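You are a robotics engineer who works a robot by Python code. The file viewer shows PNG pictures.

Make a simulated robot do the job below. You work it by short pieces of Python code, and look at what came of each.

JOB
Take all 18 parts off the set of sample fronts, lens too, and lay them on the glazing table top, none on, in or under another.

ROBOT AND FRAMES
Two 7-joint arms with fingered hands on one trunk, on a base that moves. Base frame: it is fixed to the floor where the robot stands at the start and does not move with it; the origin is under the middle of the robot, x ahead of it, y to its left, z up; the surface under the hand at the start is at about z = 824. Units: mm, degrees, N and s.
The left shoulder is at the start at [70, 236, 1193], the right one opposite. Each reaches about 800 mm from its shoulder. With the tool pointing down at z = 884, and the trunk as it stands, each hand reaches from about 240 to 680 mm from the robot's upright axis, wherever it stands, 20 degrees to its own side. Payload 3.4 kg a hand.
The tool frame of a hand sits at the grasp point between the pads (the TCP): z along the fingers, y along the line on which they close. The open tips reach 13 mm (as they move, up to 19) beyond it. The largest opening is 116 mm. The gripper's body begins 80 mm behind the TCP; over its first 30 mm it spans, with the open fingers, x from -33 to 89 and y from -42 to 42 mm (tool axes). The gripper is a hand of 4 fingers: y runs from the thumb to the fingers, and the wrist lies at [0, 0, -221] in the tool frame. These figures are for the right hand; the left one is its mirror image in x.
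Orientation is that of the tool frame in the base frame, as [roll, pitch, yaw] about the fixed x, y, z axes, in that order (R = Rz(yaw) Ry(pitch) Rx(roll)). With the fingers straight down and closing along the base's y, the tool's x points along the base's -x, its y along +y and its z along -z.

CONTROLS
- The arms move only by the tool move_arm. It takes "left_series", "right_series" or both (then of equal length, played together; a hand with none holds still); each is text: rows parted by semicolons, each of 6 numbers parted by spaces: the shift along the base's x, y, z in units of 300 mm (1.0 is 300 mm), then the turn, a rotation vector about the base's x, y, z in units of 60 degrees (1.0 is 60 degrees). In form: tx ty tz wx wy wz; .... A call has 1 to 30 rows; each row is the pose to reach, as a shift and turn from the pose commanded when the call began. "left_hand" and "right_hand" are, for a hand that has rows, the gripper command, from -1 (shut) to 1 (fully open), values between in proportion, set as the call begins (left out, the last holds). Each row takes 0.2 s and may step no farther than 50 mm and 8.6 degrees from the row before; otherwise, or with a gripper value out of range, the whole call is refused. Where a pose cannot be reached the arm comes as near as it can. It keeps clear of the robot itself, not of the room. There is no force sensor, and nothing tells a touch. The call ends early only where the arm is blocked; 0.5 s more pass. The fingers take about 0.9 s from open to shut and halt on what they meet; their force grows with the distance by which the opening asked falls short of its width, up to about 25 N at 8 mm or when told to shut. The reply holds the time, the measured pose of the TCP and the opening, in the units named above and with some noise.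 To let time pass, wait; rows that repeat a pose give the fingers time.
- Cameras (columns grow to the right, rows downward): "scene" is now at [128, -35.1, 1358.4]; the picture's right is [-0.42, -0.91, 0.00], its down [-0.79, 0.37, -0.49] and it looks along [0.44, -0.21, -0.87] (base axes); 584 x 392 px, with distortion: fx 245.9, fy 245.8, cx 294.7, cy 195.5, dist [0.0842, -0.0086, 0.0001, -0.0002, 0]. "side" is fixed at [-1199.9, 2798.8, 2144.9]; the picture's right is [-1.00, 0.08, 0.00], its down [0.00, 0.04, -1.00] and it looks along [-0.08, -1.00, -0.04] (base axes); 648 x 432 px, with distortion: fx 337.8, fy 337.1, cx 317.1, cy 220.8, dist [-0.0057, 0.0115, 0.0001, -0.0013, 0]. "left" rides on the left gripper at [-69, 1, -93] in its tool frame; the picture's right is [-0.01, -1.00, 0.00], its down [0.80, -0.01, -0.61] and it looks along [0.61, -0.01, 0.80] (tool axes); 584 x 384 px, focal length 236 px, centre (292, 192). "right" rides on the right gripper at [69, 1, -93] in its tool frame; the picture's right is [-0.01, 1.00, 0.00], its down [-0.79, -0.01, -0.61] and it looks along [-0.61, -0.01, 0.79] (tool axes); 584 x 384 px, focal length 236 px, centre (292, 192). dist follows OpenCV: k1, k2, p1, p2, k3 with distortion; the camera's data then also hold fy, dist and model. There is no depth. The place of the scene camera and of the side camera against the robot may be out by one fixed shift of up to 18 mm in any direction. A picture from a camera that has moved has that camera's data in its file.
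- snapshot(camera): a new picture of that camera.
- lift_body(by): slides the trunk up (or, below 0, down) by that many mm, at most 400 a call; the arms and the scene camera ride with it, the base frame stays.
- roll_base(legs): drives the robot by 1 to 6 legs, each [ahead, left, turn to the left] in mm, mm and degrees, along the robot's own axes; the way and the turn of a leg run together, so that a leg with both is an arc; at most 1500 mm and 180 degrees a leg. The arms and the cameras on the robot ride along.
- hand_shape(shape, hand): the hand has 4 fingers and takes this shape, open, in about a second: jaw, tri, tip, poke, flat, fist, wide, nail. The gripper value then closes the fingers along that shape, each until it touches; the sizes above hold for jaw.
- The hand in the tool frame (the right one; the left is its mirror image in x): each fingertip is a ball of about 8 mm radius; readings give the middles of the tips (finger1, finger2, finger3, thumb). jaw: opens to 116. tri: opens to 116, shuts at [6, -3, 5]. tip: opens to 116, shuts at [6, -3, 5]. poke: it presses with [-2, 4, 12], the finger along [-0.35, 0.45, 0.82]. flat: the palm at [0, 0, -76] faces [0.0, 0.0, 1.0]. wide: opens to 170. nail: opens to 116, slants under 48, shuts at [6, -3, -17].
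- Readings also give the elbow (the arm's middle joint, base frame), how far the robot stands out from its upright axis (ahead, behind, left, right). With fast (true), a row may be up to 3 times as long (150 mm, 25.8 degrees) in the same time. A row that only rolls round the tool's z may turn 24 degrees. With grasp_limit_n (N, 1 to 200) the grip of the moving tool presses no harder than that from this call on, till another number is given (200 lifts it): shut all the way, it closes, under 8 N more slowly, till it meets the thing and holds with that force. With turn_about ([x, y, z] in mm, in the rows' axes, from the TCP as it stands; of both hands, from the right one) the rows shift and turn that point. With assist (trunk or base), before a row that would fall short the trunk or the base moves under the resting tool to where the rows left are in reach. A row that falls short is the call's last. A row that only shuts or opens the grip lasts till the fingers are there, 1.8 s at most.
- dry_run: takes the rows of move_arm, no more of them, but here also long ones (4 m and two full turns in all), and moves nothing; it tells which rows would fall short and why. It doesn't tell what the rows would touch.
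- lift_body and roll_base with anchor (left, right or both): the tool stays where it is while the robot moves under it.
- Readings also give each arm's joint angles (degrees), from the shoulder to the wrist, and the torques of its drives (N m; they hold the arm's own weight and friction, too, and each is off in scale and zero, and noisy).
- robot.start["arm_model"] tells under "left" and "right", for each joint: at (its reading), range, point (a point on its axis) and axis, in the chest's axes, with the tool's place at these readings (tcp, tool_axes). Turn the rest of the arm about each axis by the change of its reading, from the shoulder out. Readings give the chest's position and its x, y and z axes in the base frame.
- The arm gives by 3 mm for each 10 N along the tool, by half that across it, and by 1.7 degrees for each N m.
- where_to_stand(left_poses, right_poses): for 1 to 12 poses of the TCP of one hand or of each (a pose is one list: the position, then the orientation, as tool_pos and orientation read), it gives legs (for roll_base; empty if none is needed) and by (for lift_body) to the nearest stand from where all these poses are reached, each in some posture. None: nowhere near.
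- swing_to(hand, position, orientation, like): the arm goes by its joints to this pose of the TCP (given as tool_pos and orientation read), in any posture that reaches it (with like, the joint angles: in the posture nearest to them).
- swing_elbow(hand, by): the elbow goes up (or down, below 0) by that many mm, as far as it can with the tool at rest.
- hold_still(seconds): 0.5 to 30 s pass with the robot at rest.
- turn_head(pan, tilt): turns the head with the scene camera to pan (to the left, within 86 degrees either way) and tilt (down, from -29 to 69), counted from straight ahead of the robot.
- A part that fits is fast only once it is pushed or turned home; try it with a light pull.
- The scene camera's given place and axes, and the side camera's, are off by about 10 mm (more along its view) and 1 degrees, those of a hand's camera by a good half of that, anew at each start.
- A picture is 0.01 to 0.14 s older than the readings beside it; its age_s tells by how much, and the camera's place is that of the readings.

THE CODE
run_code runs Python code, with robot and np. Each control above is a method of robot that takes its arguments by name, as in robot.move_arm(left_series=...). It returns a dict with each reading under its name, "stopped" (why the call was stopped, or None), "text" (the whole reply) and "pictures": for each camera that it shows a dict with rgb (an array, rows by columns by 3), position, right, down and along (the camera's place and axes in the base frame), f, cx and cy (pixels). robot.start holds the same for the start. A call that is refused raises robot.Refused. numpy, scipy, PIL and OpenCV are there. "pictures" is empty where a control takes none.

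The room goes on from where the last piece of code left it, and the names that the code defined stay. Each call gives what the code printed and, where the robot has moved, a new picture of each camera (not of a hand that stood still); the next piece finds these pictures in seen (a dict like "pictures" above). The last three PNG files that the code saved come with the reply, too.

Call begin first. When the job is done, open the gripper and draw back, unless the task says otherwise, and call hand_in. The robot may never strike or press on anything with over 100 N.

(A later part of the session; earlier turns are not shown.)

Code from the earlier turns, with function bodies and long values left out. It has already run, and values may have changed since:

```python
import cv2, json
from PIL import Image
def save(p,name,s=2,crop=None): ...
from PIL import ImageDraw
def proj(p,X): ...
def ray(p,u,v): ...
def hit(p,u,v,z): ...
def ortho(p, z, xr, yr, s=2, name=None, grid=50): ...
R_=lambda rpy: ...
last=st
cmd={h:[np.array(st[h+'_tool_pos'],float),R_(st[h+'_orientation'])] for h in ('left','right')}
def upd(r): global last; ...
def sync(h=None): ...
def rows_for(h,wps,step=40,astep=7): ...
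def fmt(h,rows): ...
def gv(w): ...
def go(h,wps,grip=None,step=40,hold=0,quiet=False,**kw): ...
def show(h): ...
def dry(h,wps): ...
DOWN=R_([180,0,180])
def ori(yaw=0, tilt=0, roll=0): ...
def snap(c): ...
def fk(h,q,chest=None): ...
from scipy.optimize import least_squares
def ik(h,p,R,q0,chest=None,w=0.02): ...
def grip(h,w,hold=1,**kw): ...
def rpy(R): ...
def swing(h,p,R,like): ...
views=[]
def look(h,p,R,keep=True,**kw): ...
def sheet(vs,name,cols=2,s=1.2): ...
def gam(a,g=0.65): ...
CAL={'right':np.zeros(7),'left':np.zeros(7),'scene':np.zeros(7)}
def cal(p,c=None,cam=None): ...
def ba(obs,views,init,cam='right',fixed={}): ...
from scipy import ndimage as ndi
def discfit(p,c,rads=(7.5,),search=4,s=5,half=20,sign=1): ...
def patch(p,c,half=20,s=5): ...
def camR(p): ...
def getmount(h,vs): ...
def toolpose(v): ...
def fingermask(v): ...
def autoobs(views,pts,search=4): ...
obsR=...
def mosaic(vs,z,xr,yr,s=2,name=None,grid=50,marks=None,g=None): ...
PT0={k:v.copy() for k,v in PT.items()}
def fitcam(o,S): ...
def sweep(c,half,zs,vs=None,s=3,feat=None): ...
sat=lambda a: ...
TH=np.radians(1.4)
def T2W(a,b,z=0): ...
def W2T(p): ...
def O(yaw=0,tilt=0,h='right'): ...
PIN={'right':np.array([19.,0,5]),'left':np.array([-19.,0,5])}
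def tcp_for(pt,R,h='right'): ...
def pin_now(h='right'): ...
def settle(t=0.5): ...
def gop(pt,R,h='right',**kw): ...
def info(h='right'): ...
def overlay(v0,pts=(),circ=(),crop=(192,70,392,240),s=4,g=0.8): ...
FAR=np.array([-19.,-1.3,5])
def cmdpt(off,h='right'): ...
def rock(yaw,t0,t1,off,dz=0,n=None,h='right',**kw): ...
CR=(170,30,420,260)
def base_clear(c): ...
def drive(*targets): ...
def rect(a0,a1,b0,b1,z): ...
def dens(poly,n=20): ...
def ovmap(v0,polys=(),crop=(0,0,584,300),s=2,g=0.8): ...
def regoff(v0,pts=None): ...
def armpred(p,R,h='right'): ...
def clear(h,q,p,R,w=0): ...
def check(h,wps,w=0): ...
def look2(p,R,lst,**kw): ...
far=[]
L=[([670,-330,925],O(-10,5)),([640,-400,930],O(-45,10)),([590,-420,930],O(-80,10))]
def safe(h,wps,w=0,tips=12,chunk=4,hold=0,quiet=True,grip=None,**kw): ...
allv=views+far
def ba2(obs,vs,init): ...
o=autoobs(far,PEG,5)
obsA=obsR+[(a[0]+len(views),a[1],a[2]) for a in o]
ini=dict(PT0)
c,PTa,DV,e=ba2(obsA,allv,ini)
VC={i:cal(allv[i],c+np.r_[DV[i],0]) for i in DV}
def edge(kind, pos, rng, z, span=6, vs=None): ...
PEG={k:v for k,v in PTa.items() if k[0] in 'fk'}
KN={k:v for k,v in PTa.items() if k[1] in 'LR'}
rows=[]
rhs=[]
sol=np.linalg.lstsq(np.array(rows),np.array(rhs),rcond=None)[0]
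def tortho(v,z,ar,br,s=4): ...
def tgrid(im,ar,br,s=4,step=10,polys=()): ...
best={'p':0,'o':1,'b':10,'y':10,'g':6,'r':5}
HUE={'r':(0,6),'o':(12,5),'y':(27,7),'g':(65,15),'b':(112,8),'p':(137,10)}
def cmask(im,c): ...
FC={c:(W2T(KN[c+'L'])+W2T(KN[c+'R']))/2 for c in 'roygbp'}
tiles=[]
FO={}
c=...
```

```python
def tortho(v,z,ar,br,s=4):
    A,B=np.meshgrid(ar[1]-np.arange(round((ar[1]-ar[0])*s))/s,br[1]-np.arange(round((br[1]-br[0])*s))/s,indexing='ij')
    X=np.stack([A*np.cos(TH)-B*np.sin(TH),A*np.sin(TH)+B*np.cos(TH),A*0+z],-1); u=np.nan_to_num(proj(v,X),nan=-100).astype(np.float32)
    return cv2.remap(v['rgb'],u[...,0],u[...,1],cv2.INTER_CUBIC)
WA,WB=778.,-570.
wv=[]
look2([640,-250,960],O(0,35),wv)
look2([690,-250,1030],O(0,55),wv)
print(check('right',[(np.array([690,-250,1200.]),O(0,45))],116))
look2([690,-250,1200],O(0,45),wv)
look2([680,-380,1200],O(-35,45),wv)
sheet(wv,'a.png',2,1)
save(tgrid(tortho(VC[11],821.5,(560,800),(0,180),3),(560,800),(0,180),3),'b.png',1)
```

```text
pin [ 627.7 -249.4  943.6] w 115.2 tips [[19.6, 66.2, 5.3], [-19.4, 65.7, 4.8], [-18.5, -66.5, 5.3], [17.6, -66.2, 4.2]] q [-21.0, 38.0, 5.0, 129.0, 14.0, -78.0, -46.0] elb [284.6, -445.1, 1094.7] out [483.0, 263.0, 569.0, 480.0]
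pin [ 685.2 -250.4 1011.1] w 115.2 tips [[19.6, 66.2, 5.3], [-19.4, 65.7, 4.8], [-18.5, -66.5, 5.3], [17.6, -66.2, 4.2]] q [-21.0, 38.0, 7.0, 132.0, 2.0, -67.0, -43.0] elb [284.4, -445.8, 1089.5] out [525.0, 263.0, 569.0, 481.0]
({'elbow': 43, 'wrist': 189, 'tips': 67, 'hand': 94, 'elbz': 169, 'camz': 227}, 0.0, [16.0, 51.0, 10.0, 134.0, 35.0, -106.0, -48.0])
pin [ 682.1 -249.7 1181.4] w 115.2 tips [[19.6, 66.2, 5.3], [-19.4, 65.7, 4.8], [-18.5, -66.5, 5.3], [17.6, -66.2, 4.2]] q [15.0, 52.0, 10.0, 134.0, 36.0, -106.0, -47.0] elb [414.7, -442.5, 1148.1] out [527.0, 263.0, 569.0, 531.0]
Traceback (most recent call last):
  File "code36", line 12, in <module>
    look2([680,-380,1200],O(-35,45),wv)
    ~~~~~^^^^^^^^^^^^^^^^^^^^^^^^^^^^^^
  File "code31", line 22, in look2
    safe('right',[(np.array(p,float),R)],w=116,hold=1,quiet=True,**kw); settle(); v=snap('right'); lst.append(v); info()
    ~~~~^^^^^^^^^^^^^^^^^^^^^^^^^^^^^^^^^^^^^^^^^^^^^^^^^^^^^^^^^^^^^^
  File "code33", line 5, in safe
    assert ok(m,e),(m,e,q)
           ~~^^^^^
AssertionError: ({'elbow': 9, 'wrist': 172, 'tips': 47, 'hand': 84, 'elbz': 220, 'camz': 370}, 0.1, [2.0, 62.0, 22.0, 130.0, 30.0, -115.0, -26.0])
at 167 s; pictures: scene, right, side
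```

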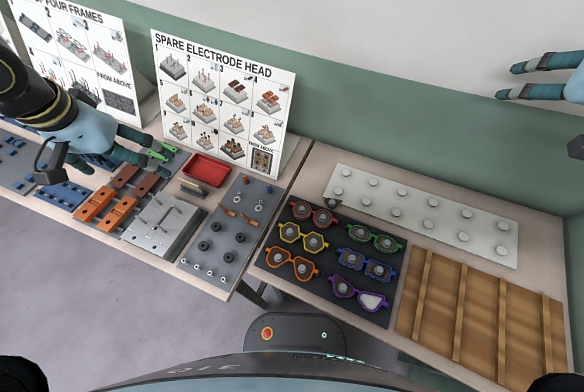

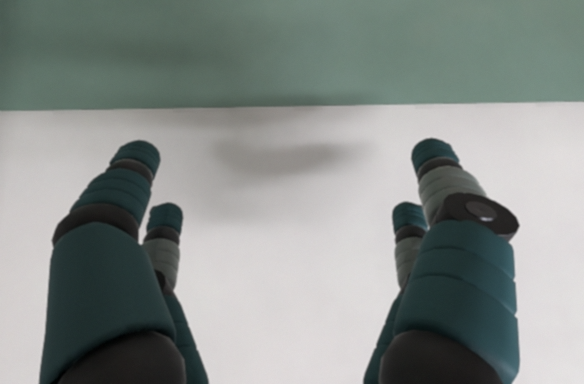

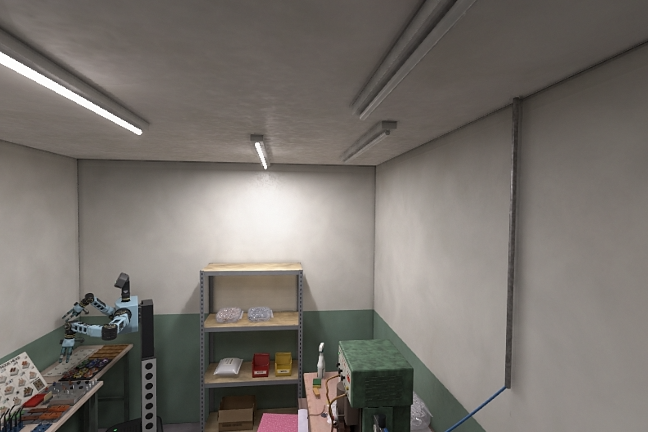

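```python
look2([680,-280,1170],O(-45,40),wv)
def paint(v,us):
    out=[]
    a=v['rgb'].astype(float); gr=ndi.gaussian_filter((a[...,1]-a[...,0])/a[...,1],(0.7,2))
    for u in us:
        g=-np.gradient(gr[:,u]); g[:4]=0
        if not(195<u<385): g[130:]=0
        else: g[:]=np.where((np.arange(384)>3)&(a[np.minimum(np.arange(384)+4,383),u].min(1)>110),g,0)
        j=g[:-2].argmax()
        if g[j]>0.025: jj=j+0.5*(g[j-1]-g[j+1])/(g[j-1]-2*g[j]+g[j+1]); out.append((u,jj))
    return out
A=[];B=[]
for v0 in wv[1:3]:
    v=cal(v0); pts=paint(v,range(230,360,20)); print(np.round(pts,1).tolist())
    for u,w in pts:
        d=ray(v,u,w); da=W2T(d)[0]; ca=W2T(v['position'])[0]; s=d[2]/da; A.append([s,-1]); B.append(s*ca-v['position'][2])
sol=np.linalg.lstsq(np.array(A),np.array(B),rcond=None)[0]; print('wall a, line z',sol,(np.array(A)@sol-B).round(1))
v=cal(wv[3])
for u,w in paint(v,range(20,570,25)): print(u,round(w,1),W2T(hit(v,u,w,sol[1])).round(1))
sheet(wv,'a.png',2,1)
save(tgrid(tortho(VC[11],821.5,(560,800),(0,180),3),(560,800),(0,180),3),'b.png',1)
```

```text
pin [ 673.8 -272.2 1152.4] w 115.2 tips [[19.6, 66.2, 5.3], [-19.4, 65.7, 4.8], [-18.5, -66.5, 5.3], [17.6, -66.2, 4.2]] q [76.0, 72.0, -68.0, 121.0, 52.0, -115.0, 15.0] elb [464.4, -456.3, 1286.2] out [532.0, 263.0, 569.0, 558.0]
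[[230.0, 266.4], [250.0, 266.5], [270.0, 266.7], [290.0, 266.7], [310.0, 266.7], [330.0, 266.9], [350.0, 266.7]]
[[230.0, 106.4], [250.0, 106.1], [270.0, 105.8], [290.0, 105.5], [310.0, 105.2], [330.0, 104.7], [350.0, 104.4]]
wall a, line z [ 784.60619639 1099.44871453] [-0.1 -0.1  0.   0.   0.   0.1 -0.1 -0.  -0.   0.   0.1  0.1 -0.1 -0. ]
245 181.1 [ 785.  -507.2]
270 172.2 [ 784.8 -447.7]
295 162.0 [ 781.2 -397.4]
320 154.9 [ 785.2 -363.6]
345 146.1 [ 785.1 -332.3]
370 137.5 [ 785.3 -306.1]
395 128.4 [ 784.7 -283.5]
420 119.9 [ 785.2 -264.4]
445 111.1 [ 785.  -247.6]
470 102.4 [ 785.1 -232.9]
495 93.6 [ 785.1 -219.8]
520 85.1 [ 785.3 -208.2]
545 76.4 [ 785.3 -197.8]
at 170 s; pictures: scene, right, side, a.png, b.png
```

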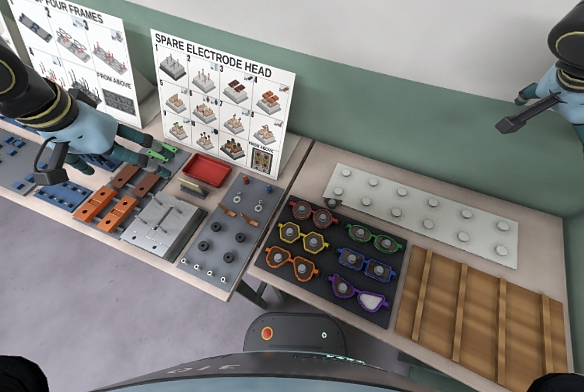

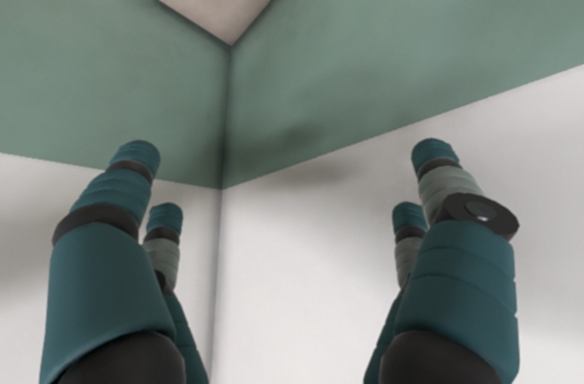

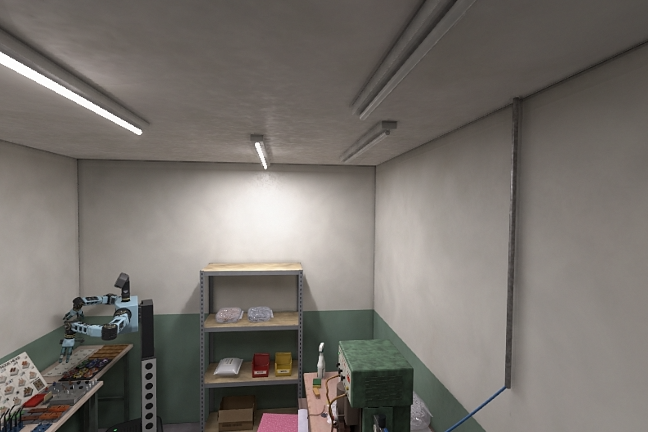

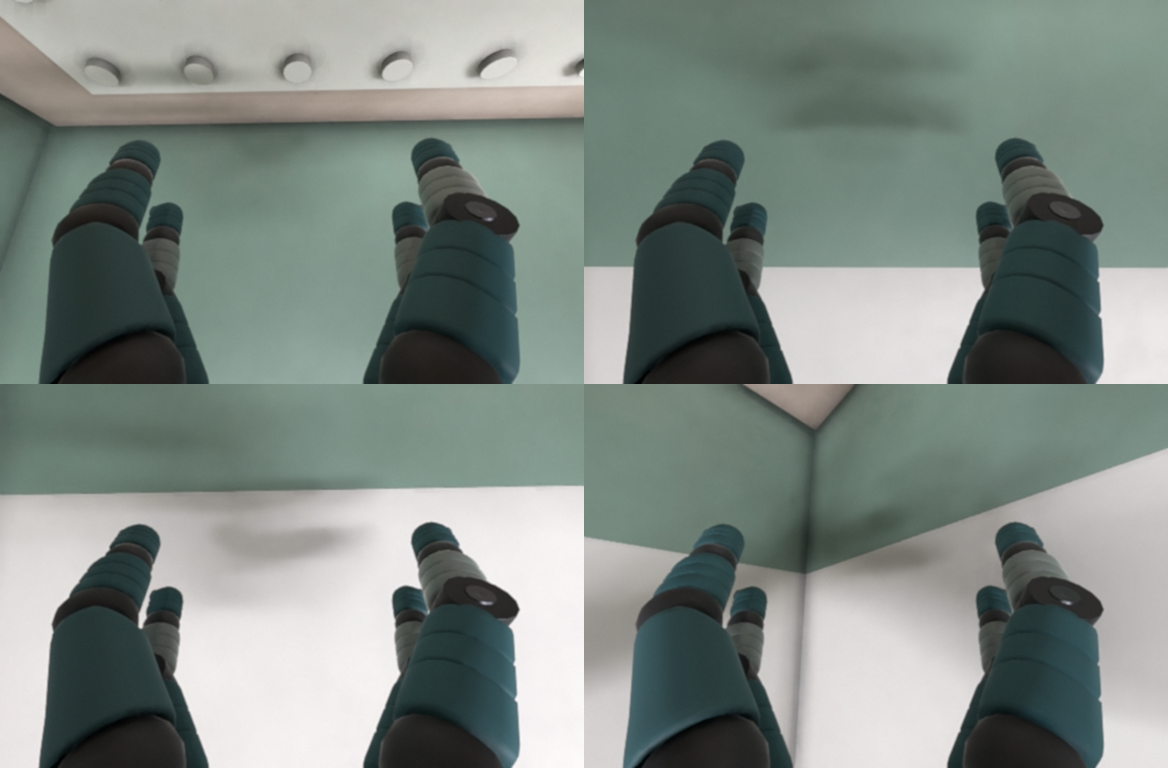

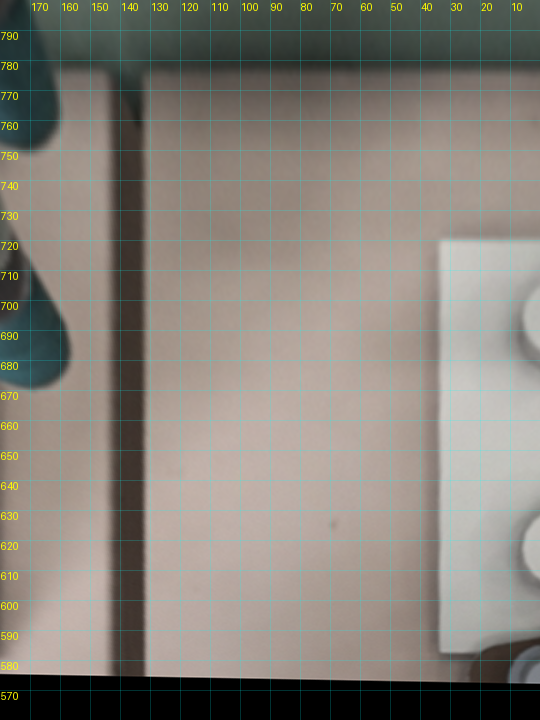

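```python
v=cal(wv[3]); a=v['rgb'].astype(float); gr=ndi.gaussian_filter((a[...,1]-a[...,0])/a[...,1],(0.7,1.5))
for u in (15,40,65,90,180,200):
    g=-np.gradient(gr[:,u]); j=g[145:192].argmax()+145; print(u,j,W2T(hit(v,u,j,1099.45)).round(1))
WA,WB=785.,-573.
ZT=821.6
MAP=[rect(303,776,132,-562,ZT),rect(582.4,718,33.8,-465.4,824.3),rect(325,548.4,121,-220,828),rect(327,546.2,-238,-549,824.3)]
safe('right',[(np.array([600,-150,1050.]),O(0,25)),(np.array([560,-150,980.]),O(0,10))],w=116); info()
drive((30,-25,24),(25,25,40)); info()
from scipy.spatial import ConvexHull
LP={}
for c in 'roygbp':
    for P in FO[c][1:]:
        side='L' if P[:,1].mean()>0 else 'R'; k=c+side; Q=P+FC[c]-W2T(KN[k]); LP[k]=Q[ConvexHull(Q).vertices]
for c in 'roygbp':
    for s,o in ('LR','RL'):
        if c+s not in LP: LP[c+s]=(LP[c+o]*[1,-1])[::-1]
def rot2(P,deg): t=np.radians(deg); return P@np.array([[np.cos(t),np.sin(t)],[-np.sin(t),np.cos(t)]])
for k,P in LP.items():
    ang=np.arange(-40,40,.5); w=[np.ptp(rot2(P,t)[:,0]) for t in ang]; t=ang[np.argmin(w)]; Q=rot2(P,t)
    print(k,P.min(0).round(1),P.max(0).round(1),'minwidth',round(min(w),1),'at',t,Q.min(0).round(1),Q.max(0).round(1))
```

```text
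15 155 [ 552.5 -580.5]
40 159 [ 570.6 -579.8]
65 163 [ 590.4 -579. ]
90 167 [ 612.4 -578.1]
180 182 [ 716.3 -577.4]
200 186 [ 748.5 -581.4]
pin [ 545.3 -150.   968.8] w 115.2 tips [[19.6, 66.2, 5.3], [-19.4, 65.7, 4.8], [-18.5, -66.5, 5.3], [17.6, -66.2, 4.2]] q [58.0, 68.0, -78.0, 128.0, 60.0, -82.0, -5.0] elb [459.7, -443.4, 1243.4] out [452.0, 263.0, 569.0, 545.0]
base [18.0, 23.1, 40.1] clear 57 R [483.9, 90.2, 977.5] L [138.1, 521.0, 1100.1]
pin [467.1  84.  969.2] w 115.2 tips [[19.6, 66.2, 5.3], [-19.4, 65.7, 4.8], [-18.5, -66.5, 5.3], [17.6, -66.2, 4.2]] q [58.0, 68.0, -78.0, 128.0, 60.0, -82.0, -5.0] elb [471.7, -223.5, 1237.6] out [450.0, 263.0, 567.0, 546.0]
rL [-22.5 -22.2] [21.8 22.1] minwidth 44.3 at 0.0 [-22.5 -22.2] [21.8 22.1]
rR [-22.8 -22.1] [22.2 22.2] minwidth 43.9 at -40.0 [-21.8 -22. ] [22.1 21.9]
oR [-23.5 -24.9] [21.5 23.9] minwidth 44.7 at 1.0 [-23.5 -25. ] [21.3 24.1]
oL [-23.7 -23.9] [20.8 25.4] minwidth 44.5 at 0.0 [-23.7 -23.9] [20.8 25.4]
yR [-23.9 -25. ] [22.9 26.2] minwidth 46.3 at -1.5 [-23.7 -25.1] [22.7 26.2]
gL [-18.  -25.2] [17.  25.6] minwidth 34.9 at -2.0 [-18.1 -25.2] [16.8 25.7]
gR [-17.  -25.1] [17.  25.4] minwidth 34.0 at 0.0 [-17.  -25.1] [17.  25.4]
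bL [-16.5 -25.1] [16.3 24.9] minwidth 32.8 at 0.0 [-16.5 -25.1] [16.3 24.9]
pL [-18.7 -23.8] [18.8 25.5] minwidth 33.9 at 11.5 [-19.3 -23.9] [14.5 28.3]
pR [-19.3 -25.2] [18.5 24. ] minwidth 33.4 at -12.0 [-19.4 -28.1] [14.  23.9]
yL [-23.9 -26.2] [22.9 25. ] minwidth 46.3 at 1.5 [-23.7 -26.2] [22.7 25.1]
bR [-16.5 -24.9] [16.3 25.1] minwidth 32.8 at 0.0 [-16.5 -24.9] [16.3 25.1]
at 179 s; pictures: scene, right, left, side
```

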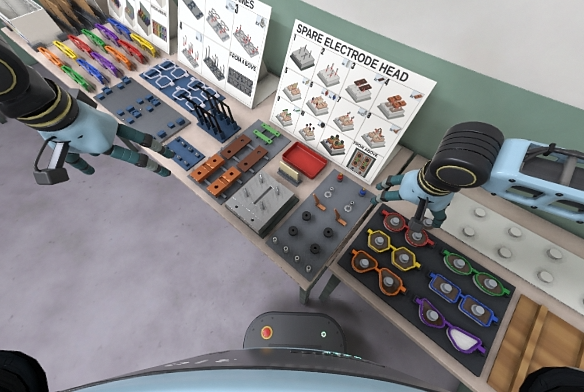

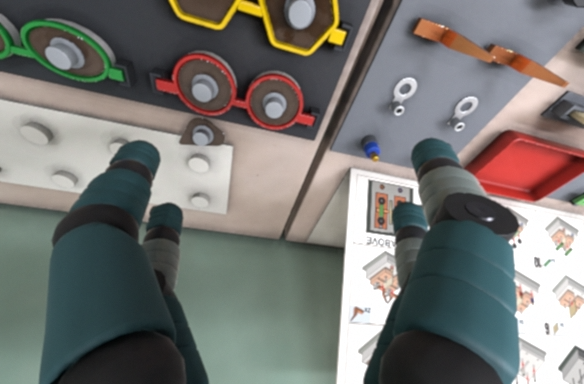

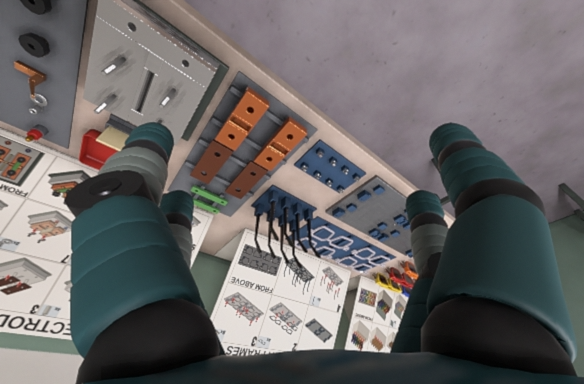

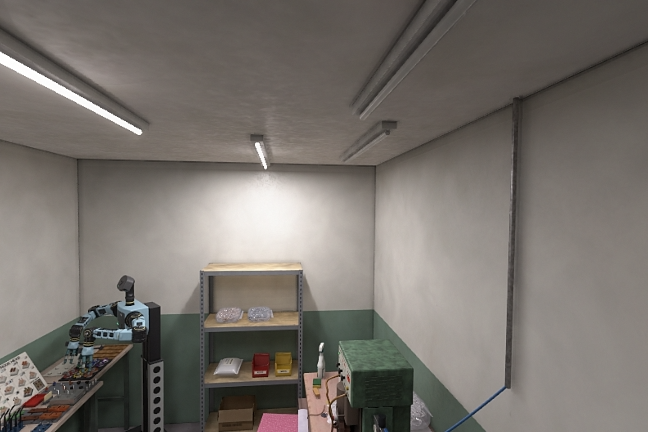

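```python
WB=-577.
def RO(yaw,tilt): return O(yaw+1.4,tilt)   # yaw in table axes
def P_(pt,R,step=40): return (tcp_for(pt,R),R,step)
def cam_pin(v0):
    tp,tR=toolpose(v0); return tp+tR.apply(PIN['right'])
def travel(pt,R,z=905,w=30,**kw):
    p=cmdpt(PIN['right']); R0=cmd['right'][1]; w_=[]
    if p[2]<z-1: w_.append(P_([p[0],p[1],z],R0,20))
    y0=(R0*DOWN.inv()).as_euler('ZYX',degrees=True); y1=(R*DOWN.inv()).as_euler('ZYX',degrees=True)
    a0=(y0[0]+200)%360-200 if 'y0' not in kw else kw.pop('y0'); a1=(y1[0]+200)%360-200 if 'y1' not in kw else kw.pop('y1')
    n=int(max(1,np.ceil(abs(a1-a0)/45))); s=np.array([p[0],p[1],max(z,p[2])]); e=np.array([pt[0],pt[1],max(z,pt[2])])
    for i in range(1,n+1):
        f=i/n; w_.append(P_(s+(e-s)*f,O(a0+(a1-a0)*f,-(y0[1]+(y1[1]-y0[1])*f))))
    if pt[2]<z: w_.append(P_(pt,R,15))
    return safe('right',w_,w=w,hold=1,**kw)
def aim(k0,R,rad=8,search=6):
    # returns the pinch command (x,y) that puts the pinch on the disc near k0
    settle(); v=snap('right'); sc,cc,rr=discfit(cal(v),k0,(rad,),search)
    d=cc-cam_pin(v); c=cmdpt(PIN['right']); print('aim score %.2f'%sc,'seen-map',(cc-k0)[:2].round(1),'move',d[:2].round(1))
    assert sc>0.6
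    return c[:2]+d[:2],v
def pick_lens(k,z=851.3):
    yaw=90 if k[1]=='R' else -90; K=KN[k]; R=RO(yaw,4)
    travel([K[0],K[1],873],R,grip=gv(24))
    xy,v=aim(K,R); ims=[]
    gop([xy[0],xy[1],z+5],R,step=8,quiet=True); gop([xy[0],xy[1],z],R,step=3,hold=1,quiet=True)
    grip('right',0,hold=3,grasp_limit_n=20); ims.append(overlay(snap('right'),s=2,crop=CR))
    t=last['right_fingertips']; print('pinch gap',round(t[0][1]-t[3][1],1)); assert t[0][1]-t[3][1]>20
    rock(yaw+1.4,4,-2,PIN['right']); rock(yaw+1.4,-2,-10,FAR,hold=1); ims.append(overlay(snap('right'),s=2,crop=CR))
    p=cmdpt(PIN['right']); gop(p+[0,0,7],cmd['right'][1],step=3,hold=1,quiet=True); ims.append(overlay(snap('right'),s=2,crop=CR))
    sheet(ims,'a.png',3,1); info()
pick_lens('gR')
```

```text
aim score 0.87 seen-map [ 1.  -0.4] move [ 1.6 -0.8]
pinch gap 38.0
pin [ 516.  -155.2  863.2] w 10.3 tips [[18.7, 5.0, 1.0], [-19.0, 5.8, 3.5], [-18.9, -5.4, 4.1], [18.0, -9.7, 1.1]] q [41.0, 91.0, -86.0, 115.0, 64.0, -60.0, -106.0] elb [416.0, -306.4, 1286.7] out [439.0, 263.0, 568.0, 571.0]
at 191 s; pictures: scene, right, side, a.png
```

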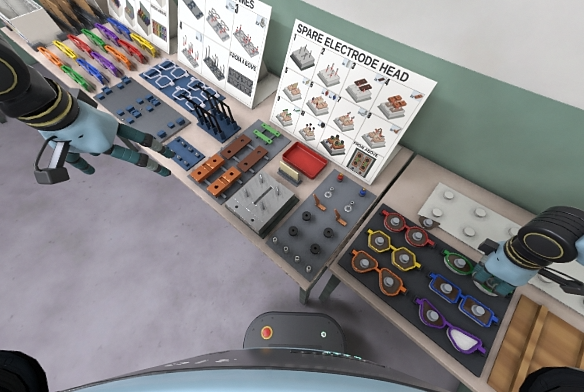

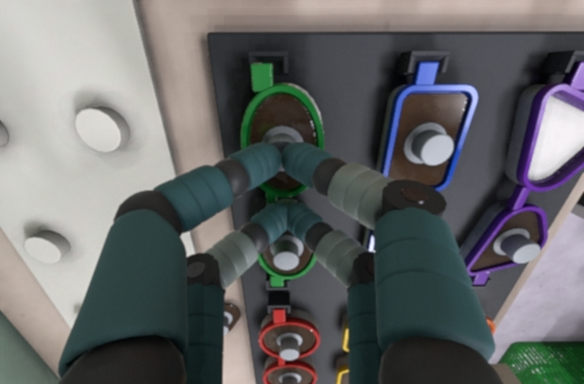

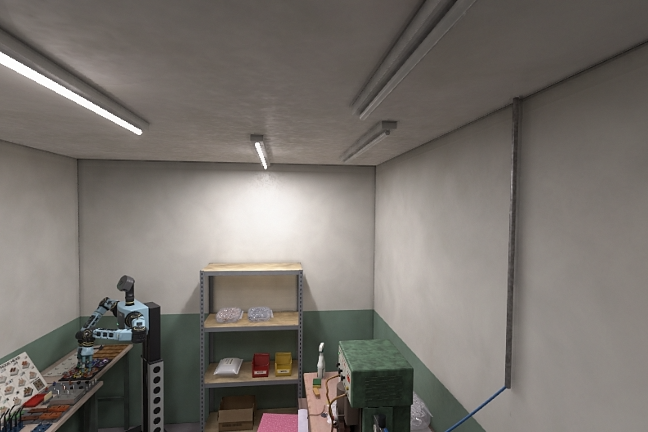

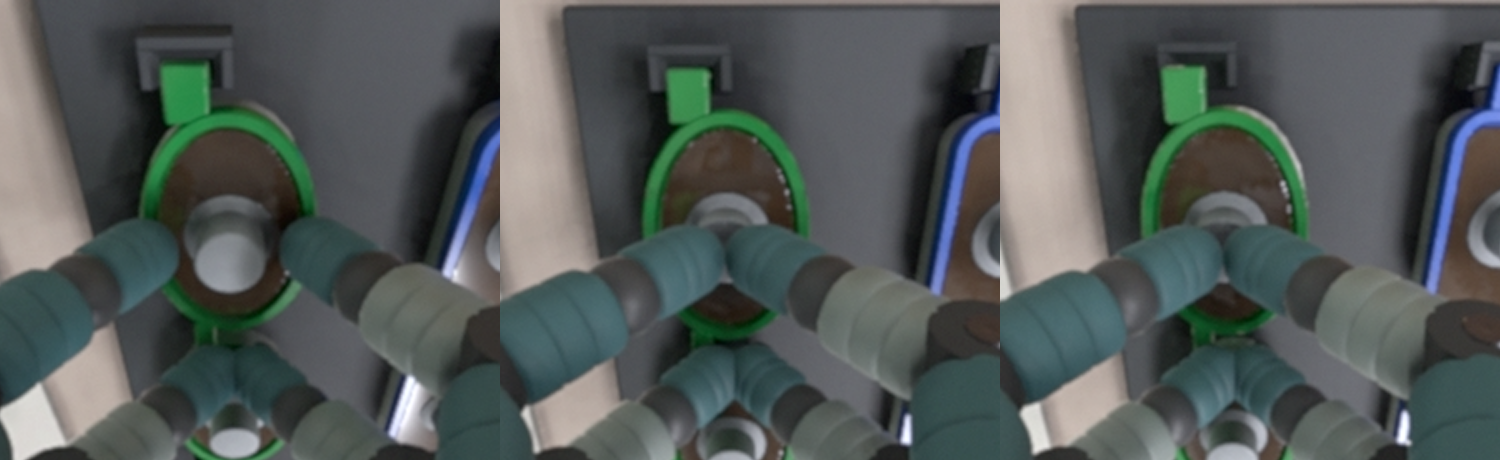

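```python
p=cmdpt(PIN['right']); print(p)
ims=[]
gop(p+[-1.5,0,-3],cmd['right'][1],step=1.5,hold=1,quiet=True); settle(); ims.append(overlay(snap('right'),s=2,crop=CR)); info()
gop(p+[-1.5,0,-7],cmd['right'][1],step=1.5,hold=1,quiet=True); settle(); ims.append(overlay(snap('right'),s=2,crop=CR)); info()
sheet(ims,'a.png',3,1)
```

```text
[ 514.98090472 -155.75778595  863.57244988]
pin [ 512.9 -155.6  860.6] w 10.4 tips [[18.7, 5.0, 1.0], [-19.0, 5.8, 3.5], [-18.9, -5.4, 4.1], [18.0, -9.7, 1.1]] q [41.0, 91.0, -86.0, 115.0, 63.0, -59.0, -106.0] elb [419.5, -307.9, 1286.0] out [439.0, 263.0, 568.0, 571.0]
pin [ 512.8 -154.7  856.7] w 10.4 tips [[18.7, 5.0, 1.0], [-19.0, 5.8, 3.5], [-18.9, -5.4, 4.1], [18.0, -9.7, 1.1]] q [41.0, 90.0, -86.0, 115.0, 63.0, -59.0, -106.0] elb [418.4, -307.7, 1281.3] out [439.0, 263.0, 569.0, 570.0]
at 193 s; pictures: scene, right, side, a.png
```

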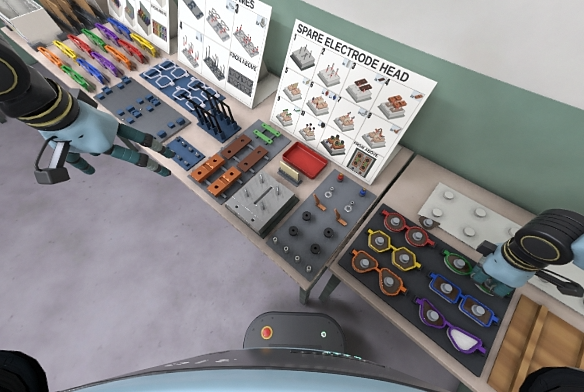

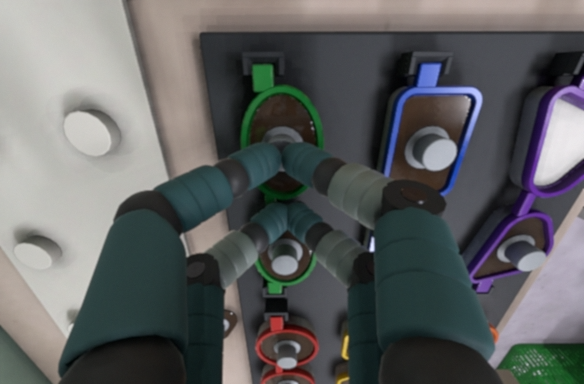

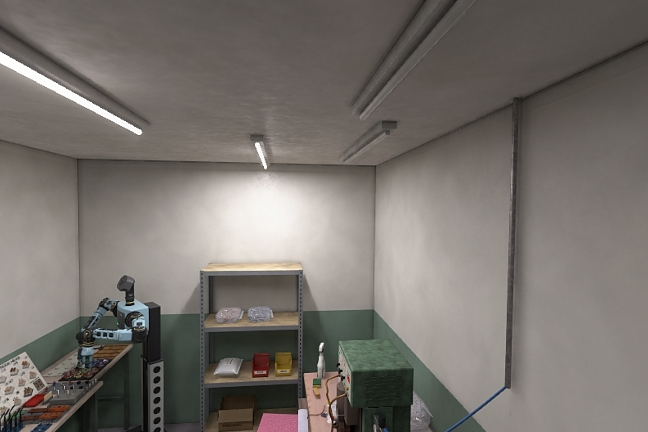

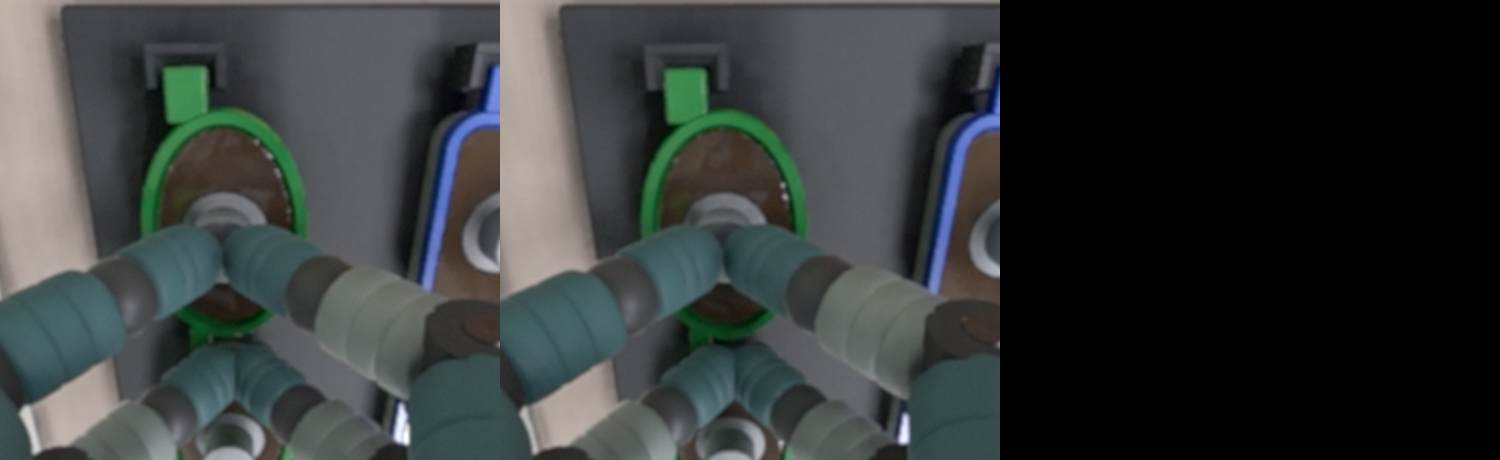

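```python
grip('right',22,hold=2); p=cmdpt(PIN['right']); gop(p+[0,0,15],cmd['right'][1],step=5,quiet=True)
def gap():
    t=last['right_fingertips']; return round(t[0][1]-t[3][1],1)
def pinch_knob(xy,R,ztop,force=20):
    gop([xy[0],xy[1],ztop+4],R,step=8,quiet=True); gop([xy[0],xy[1],ztop-0.8],R,step=3,hold=1,quiet=True)
    grip('right',13,hold=3,grasp_limit_n=6); g1=gap()
    gop([xy[0],xy[1],ztop-3.2],R,step=1.5,hold=1,quiet=True)
    grip('right',0,hold=3,grasp_limit_n=force); print('gaps',g1,gap(),last['right_fingertips'],'pin',pin_now().round(1))
    return 22<gap()<30
def pick_lens(k):
    yaw=90 if k[1]=='R' else -90; K=KN[k]; R=RO(yaw,4)
    travel([K[0],K[1],873],R,grip=gv(21),z=885 if np.linalg.norm(cmdpt(PIN['right'])[:2]-K[:2])<30 else 905)
    xy,v=aim(K,R); ims=[overlay(v,s=2,crop=CR,circ=[(K,8)])]
    ok=pinch_knob(xy,R,854.1); ims.append(overlay(snap('right'),s=2,crop=CR))
    if ok:
        rock(yaw+1.4,4,-2,PIN['right']); rock(yaw+1.4,-2,-10,FAR,hold=1); ims.append(overlay(snap('right'),s=2,crop=CR))
        p=cmdpt(PIN['right']); gop(p+[0,0,6],cmd['right'][1],step=3,hold=1,quiet=True); ims.append(overlay(snap('right'),s=2,crop=CR))
    sheet(ims,'a.png',4,.8); print('ok',ok,'gap',gap()); info(); return ok
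pick_lens('gR')
```

```text
aim score 0.83 seen-map [2.4 1.6] move [2.4 1.3]
gaps 30.0 25.4 [[19.0, 13.3, 4.1], [-18.4, 5.4, 1.1], [-18.8, -5.5, 0.9], [18.7, -12.1, 3.4]] pin [ 515.1 -152.7  850.9]
ok True gap 24.6
pin [ 516.  -153.7  861.6] w 13.2 tips [[19.2, 12.5, 3.7], [-18.4, 5.4, 1.1], [-18.8, -5.5, 0.9], [18.7, -12.1, 3.4]] q [42.0, 91.0, -86.0, 115.0, 64.0, -60.0, -106.0] elb [419.6, -308.0, 1280.1] out [439.0, 263.0, 568.0, 571.0]
at 207 s; pictures: scene, right, side, a.png
```

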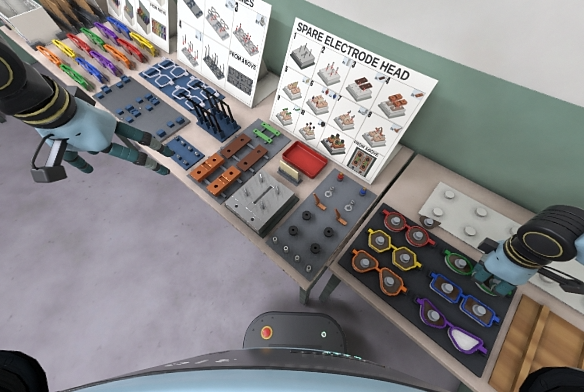

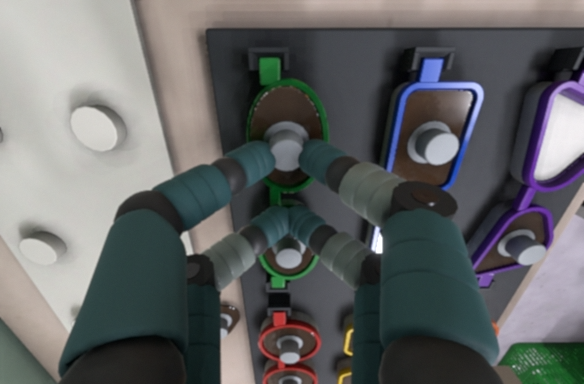

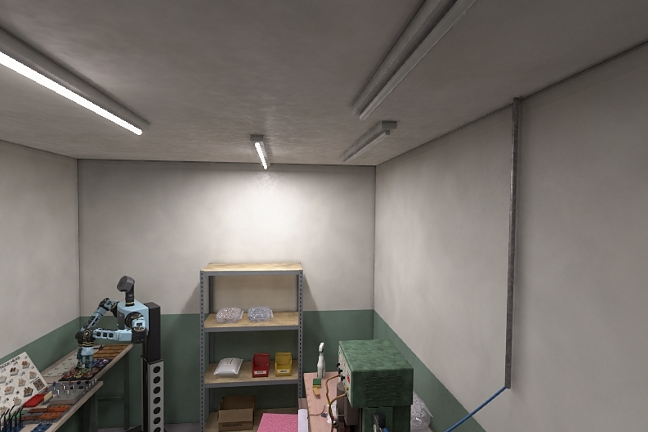

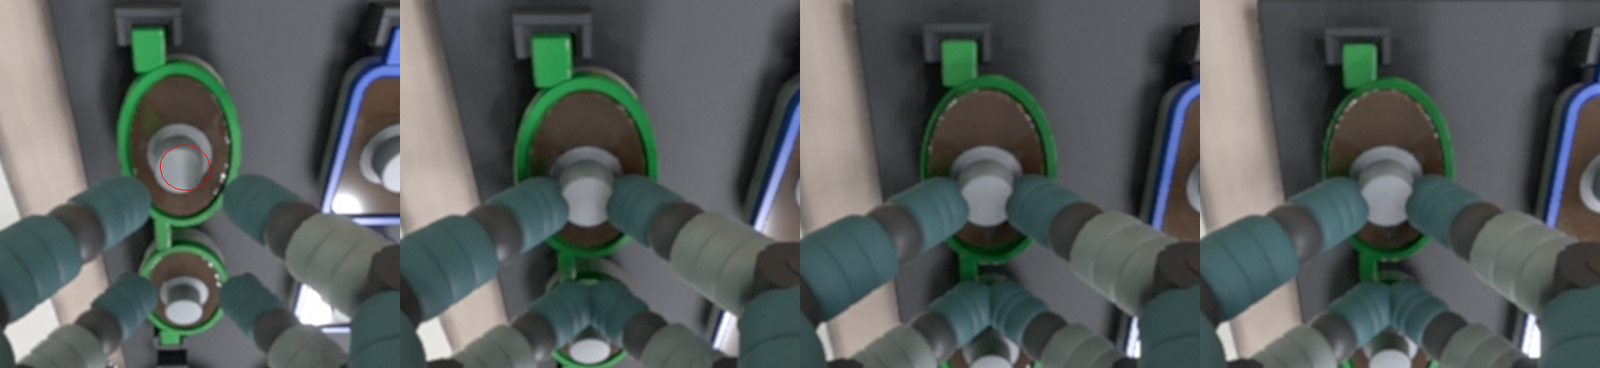

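```python
def prof(v,z,a_rng,b_rng,step=.2):
    A,B=np.meshgrid(np.arange(a_rng[0],a_rng[1],step),np.linspace(b_rng[0],b_rng[1],25))
    X=np.stack([A*np.cos(TH)-B*np.sin(TH),A*np.sin(TH)+B*np.cos(TH),A*0+z],-1); u=proj(v,X).astype(np.float32)
    return A[0],np.median(cv2.remap(v['rgb'].astype(np.float32),u[...,0],u[...,1],cv2.INTER_CUBIC),0)
def peak(x,g):
    j=g[2:-2].argmax()+2; k=slice(max(j-4,0),j+5); w=np.maximum(g[k]-0.5*g[j],0); return float((x[k]*w).sum()/w.sum())
def strip_edges(v0,b_rng):
    v=cal(v0)
    x,p=prof(v,824.3,(576,590),b_rng); w=peak(x,np.gradient(ndi.gaussian_filter1d(p[:,2],2)))
    x,p=prof(v,824.3,(539,555),b_rng); r=peak(x,-np.gradient(ndi.gaussian_filter1d(p[:,0]-p[:,2],2)))
    return r,w
def fit_lens(v0,k,c,rot,z,search=3,vis=None,angs=np.arange(-6,6.1,1)):
    v=cal(v0); P=dens(LP[k],3); d=np.roll(P,-2,0)-np.roll(P,2,0); N=np.c_[d[:,1],-d[:,0]]; N/=np.linalg.norm(N,axis=1)[:,None]; N*=np.sign((N*P).sum(1))[:,None]
    s=5;H=45; im=ndi.gaussian_filter(tortho(v,z,(c[0]-H,c[0]+H),(c[1]-H,c[1]+H),s).astype(np.float32).mean(2),1.5); im=np.log(im+10); best=(-9,)
    dd=np.arange(-search,search+.01,.2); DA,DB=np.meshgrid(dd,dd,indexing='ij')
    for t in angs:
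        Q=rot2(P,rot+t); M=rot2(N,rot+t); m=vis(Q) if vis else np.ones(len(Q),bool); Q=Q[m];M=M[m]
        wts=np.linalg.norm(np.roll(P,-1,0)-P,axis=1)[m]
        f=lambda e: ndi.map_coordinates(im,[(H-(Q[:,0]+e*M[:,0])[None,None]-DA[...,None])*s,(H-(Q[:,1]+e*M[:,1])[None,None]-DB[...,None])*s],order=1)
        sc=(np.tanh((f(.7)-f(-.7))*3)*wts).sum(-1)/wts.sum(); j=np.unravel_index(sc.argmax(),sc.shape)
        if sc[j]>best[0]: best=(float(sc[j]),np.array([c[0]+DA[j],c[1]+DB[j]]),rot+t)
    return best
p=cmdpt(PIN['right']); gop(p+[0,0,14],cmd['right'][1],step=7,quiet=True); ims=[overlay(snap('right'),s=2,crop=CR)]
R=RO(90,3); tg=T2W(564.3,-243,840)
travel(tg+[0,0,8],R,grasp_limit_n=10); gop(tg,R,step=3,hold=1,quiet=True); settle(); info()
for i in range(2):
    v=snap('right'); cp=cam_pin(v); t=W2T(cp)
    print('edges',np.round(strip_edges(v,(t[1]-70,t[1]-35)),1),'pin',t.round(1),cp[2].round(1),fit_lens(v,'gR',t,0,cp[2]-9.5,vis=lambda Q:Q[:,1]<-9))
ims.append(overlay(v,s=2,crop=CR)); sheet(ims,'a.png',2,1)
save(tgrid(tortho(cal(v),826,(530,600),(t[1]-80,t[1]+30),6),(530,600),(t[1]-80,t[1]+30),6),'b.png',1)
```

```text
pin [ 570.8 -229.5  837.8] w 11.7 tips [[19.2, 12.5, 3.7], [-18.7, 6.0, 2.1], [-19.1, -5.1, 2.1], [18.6, -14.7, 4.2]] q [44.0, 97.0, -94.0, 97.0, 94.0, -37.0, -145.0] elb [399.3, -321.1, 1301.8] out [439.0, 263.0, 568.0, 619.0]
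edges [547.5 584.3] pin [ 565.  -243.3] 839.9 (0.5886529358702068, array([ 566.80017215, -245.90390796]), np.float64(-6.0))
edges [547.5 584.3] pin [ 565.  -243.3] 839.9 (0.5874465717939952, array([ 566.80017215, -245.90390796]), np.float64(-6.0))
at 212 s; pictures: scene, right, side, a.png, b.png
```

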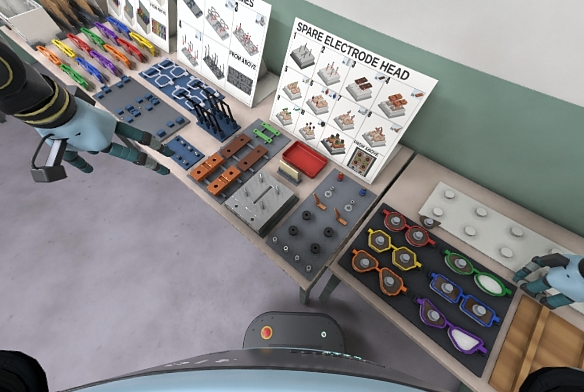

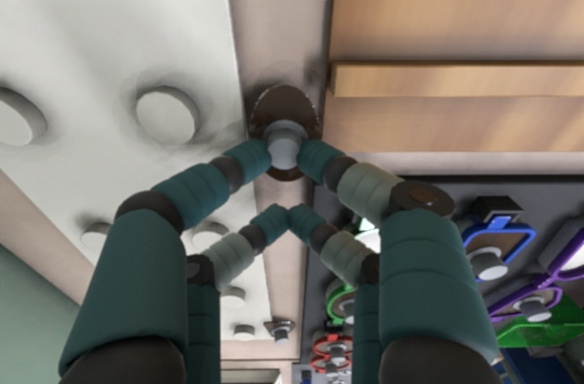

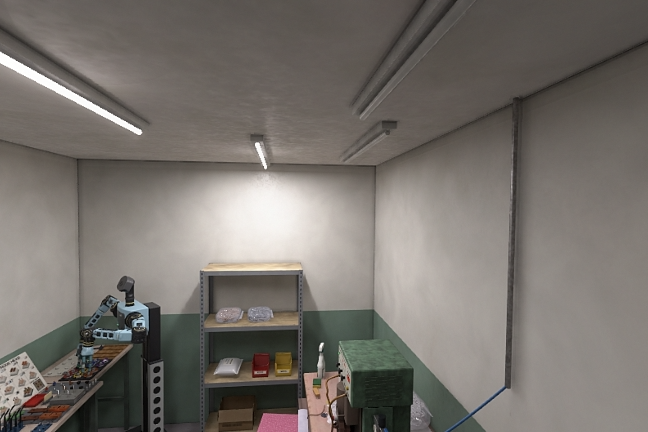

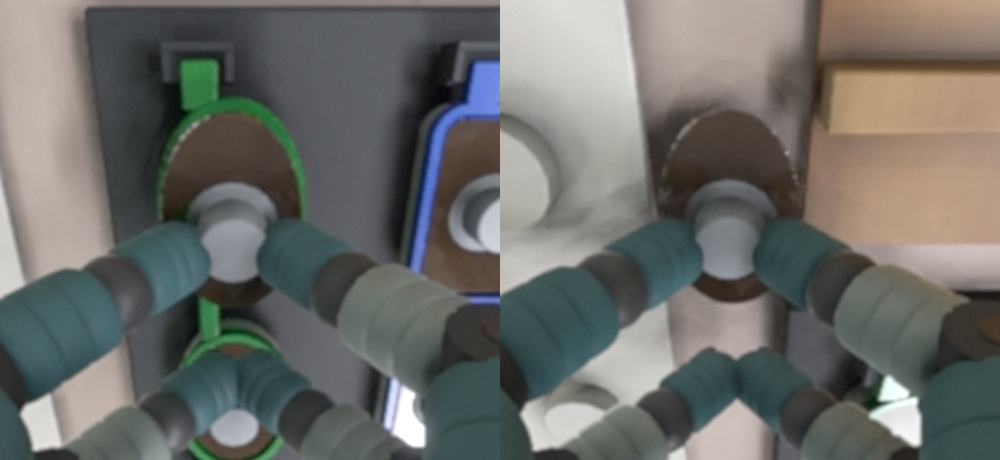

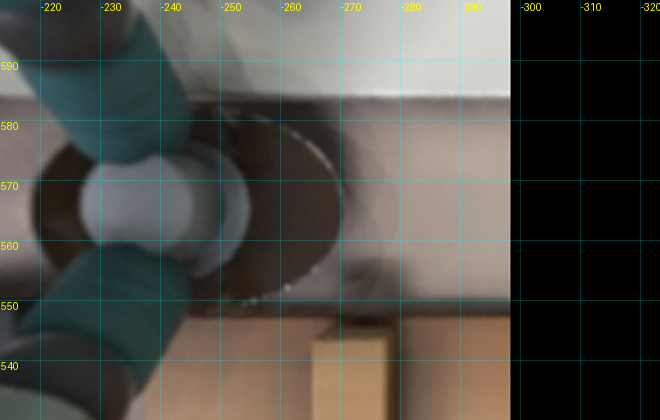

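```python
def dview(v,t,sgn=1,z=825,s=6):
    br=(t[1]-50,t[1]+32) if sgn>0 else (t[1]-32,t[1]+50)
    return tgrid(gam(tortho(cal(v),z,(535,595),br,s),.8),(535,595),br,s)
tg2=cmdpt(PIN['right']).copy(); tg2[2]=832.3
gop(tg2,R,step=2,hold=1,quiet=True); settle(); info(); v=snap('right'); t=W2T(cam_pin(v)); print(strip_edges(v,(t[1]-50,t[1]-33)),t,cam_pin(v)[2]); ims=[dview(v,t)]
grip('right',21,hold=3); v=snap('right'); ims.append(dview(v,t))
gop(tg2+[0,0,22],R,step=5,hold=1,quiet=True); settle(); v=snap('right'); ims.append(dview(v,t))
def knob_tilt(v0,c,ztop):
    v=cal(v0); s1,c1,_=discfit(v,np.r_[c[:2],ztop],(8,),5); s2,c2,_=discfit(v,np.r_[c1[:2],ztop-11],(11,),4); return round(float(s1),2),W2T(c1).round(1),round(float(s2),2),W2T(c2).round(1)
print(knob_tilt(v,tg2,836),strip_edges(v,(t[1]-55,t[1]-33)))
sheet(ims,'a.png',3,1)
```

```text
pin [ 570.3 -229.1  831.7] w 12.2 tips [[19.2, 12.5, 3.7], [-18.7, 6.0, 2.1], [-19.1, -5.1, 2.1], [18.6, -14.7, 4.2]] q [43.0, 96.0, -95.0, 96.0, 94.0, -36.0, -145.0] elb [402.9, -320.0, 1296.8] out [439.0, 263.0, 568.0, 619.0]
(547.2222019404733, 583.99500083296) [ 564.88129627 -244.31178641] 832.0256013076759
(0.78, array([ 564. , -246.2]), 0.85, array([ 564.8, -245.2])) (546.4471753235762, 583.432540466898)
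at 217 s; pictures: scene, right, side, a.png
```

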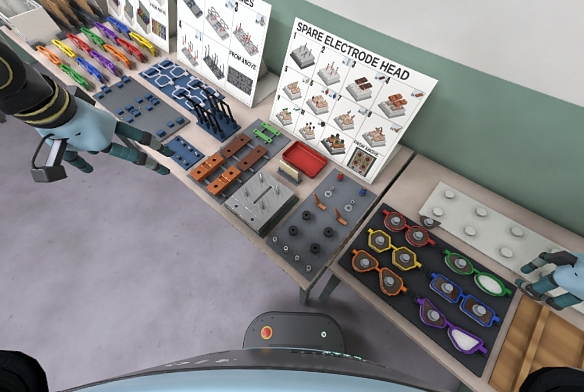

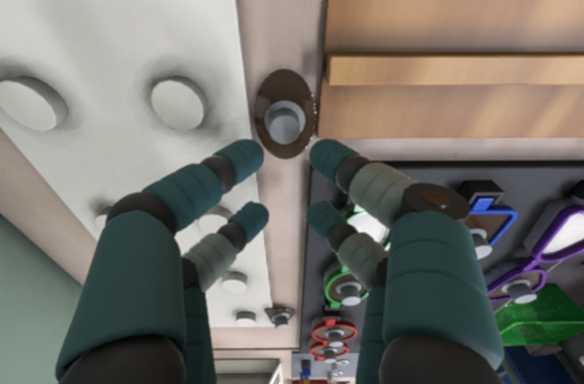

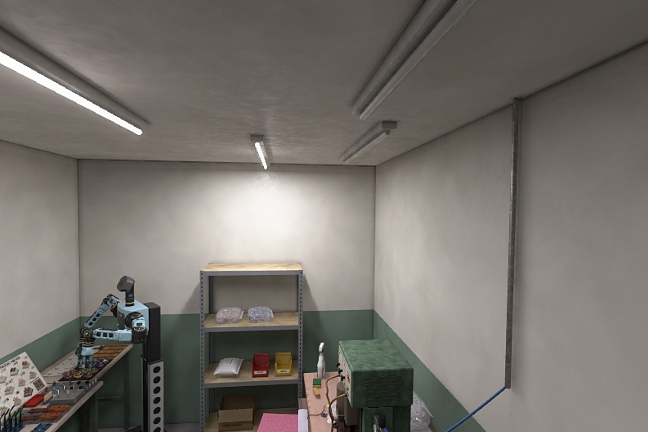

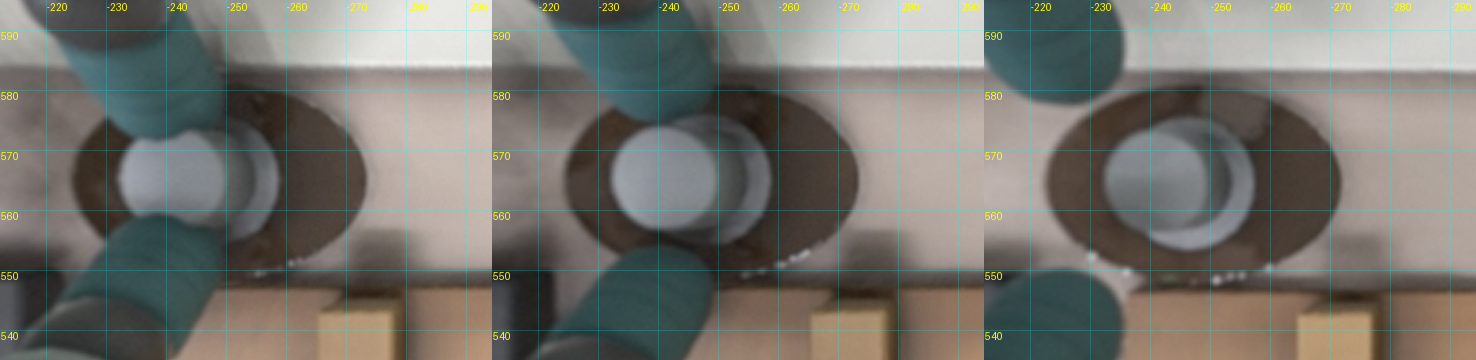

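```python
def place_D(k,b,yaw):
    sg=1 if yaw>0 else -1
    p=cmdpt(PIN['right']); gop(p+[0,0,14],cmd['right'][1],step=7,quiet=True)
    R=RO(yaw,3); tg=T2W(564.8,b,839)
    travel(tg+[0,0,8],R,grasp_limit_n=10); gop(tg,R,step=3,hold=1,quiet=True); ims=[]
    for it in range(4):
        settle(); v=snap('right'); cp=cam_pin(v); t=W2T(cp); e=strip_edges(v,(t[1]-sg*50,t[1]-sg*33))
        s1,c1,_=discfit(cal(v),cp+[0,0,3],(8,),3); s2,c2,_=discfit(cal(v),cp+[0,0,-8],(11,),3)
        am=np.median([W2T(c1)[0],W2T(c2)[0],t[0]+0.4*sg]); d=np.mean(e)-am
        print('edges',np.round(e,1),'pin',t.round(1),'top %.1f flange %.1f'%(W2T(c1)[0],W2T(c2)[0]),'d %.2f'%d)
        assert 34.5<e[1]-e[0]<39
        if abs(d)<0.45: break
        tg=tg+T2W(d,0); gop(tg,R,hold=1,quiet=True)
    ims.append(dview(v,t,sg,cp[2]-10))
    tg[2]=832.3; gop(tg,R,step=2,hold=1,quiet=True); settle(); v=snap('right'); t=W2T(cam_pin(v)); ims.append(dview(v,t,sg))
    grip('right',21,hold=3); gop(tg+[0,0,22],R,step=5,hold=1,quiet=True); settle(); v=snap('right'); ims.append(dview(v,t,sg))
    print(knob_tilt(v,tg,836),np.round(strip_edges(v,(t[1]-sg*55,t[1]-sg*33)),1)); sheet(ims,'b.png',3,1); info()
pick_lens('gL')
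```

```text
aim score 0.94 seen-map [-0.4  1.2] move [0.2 1.4]
gaps 27.7 24.8 [[19.0, 11.9, 3.2], [-18.3, 5.4, 0.6], [-19.2, -5.1, 1.1], [18.3, -12.9, 4.3]] pin [512.1 -85.3 850.5]
ok True gap 24.8
pin [510.9 -85.4 860.7] w 11.8 tips [[19.0, 11.9, 3.2], [-18.3, 5.4, 0.6], [-19.2, -5.1, 1.1], [18.3, -12.9, 4.3]] q [38.0, 98.0, -86.0, 115.0, 79.0, -36.0, 59.0] elb [400.6, -322.5, 1302.8] out [439.0, 263.0, 568.0, 569.0]
at 236 s; pictures: scene, right, side, a.png
```

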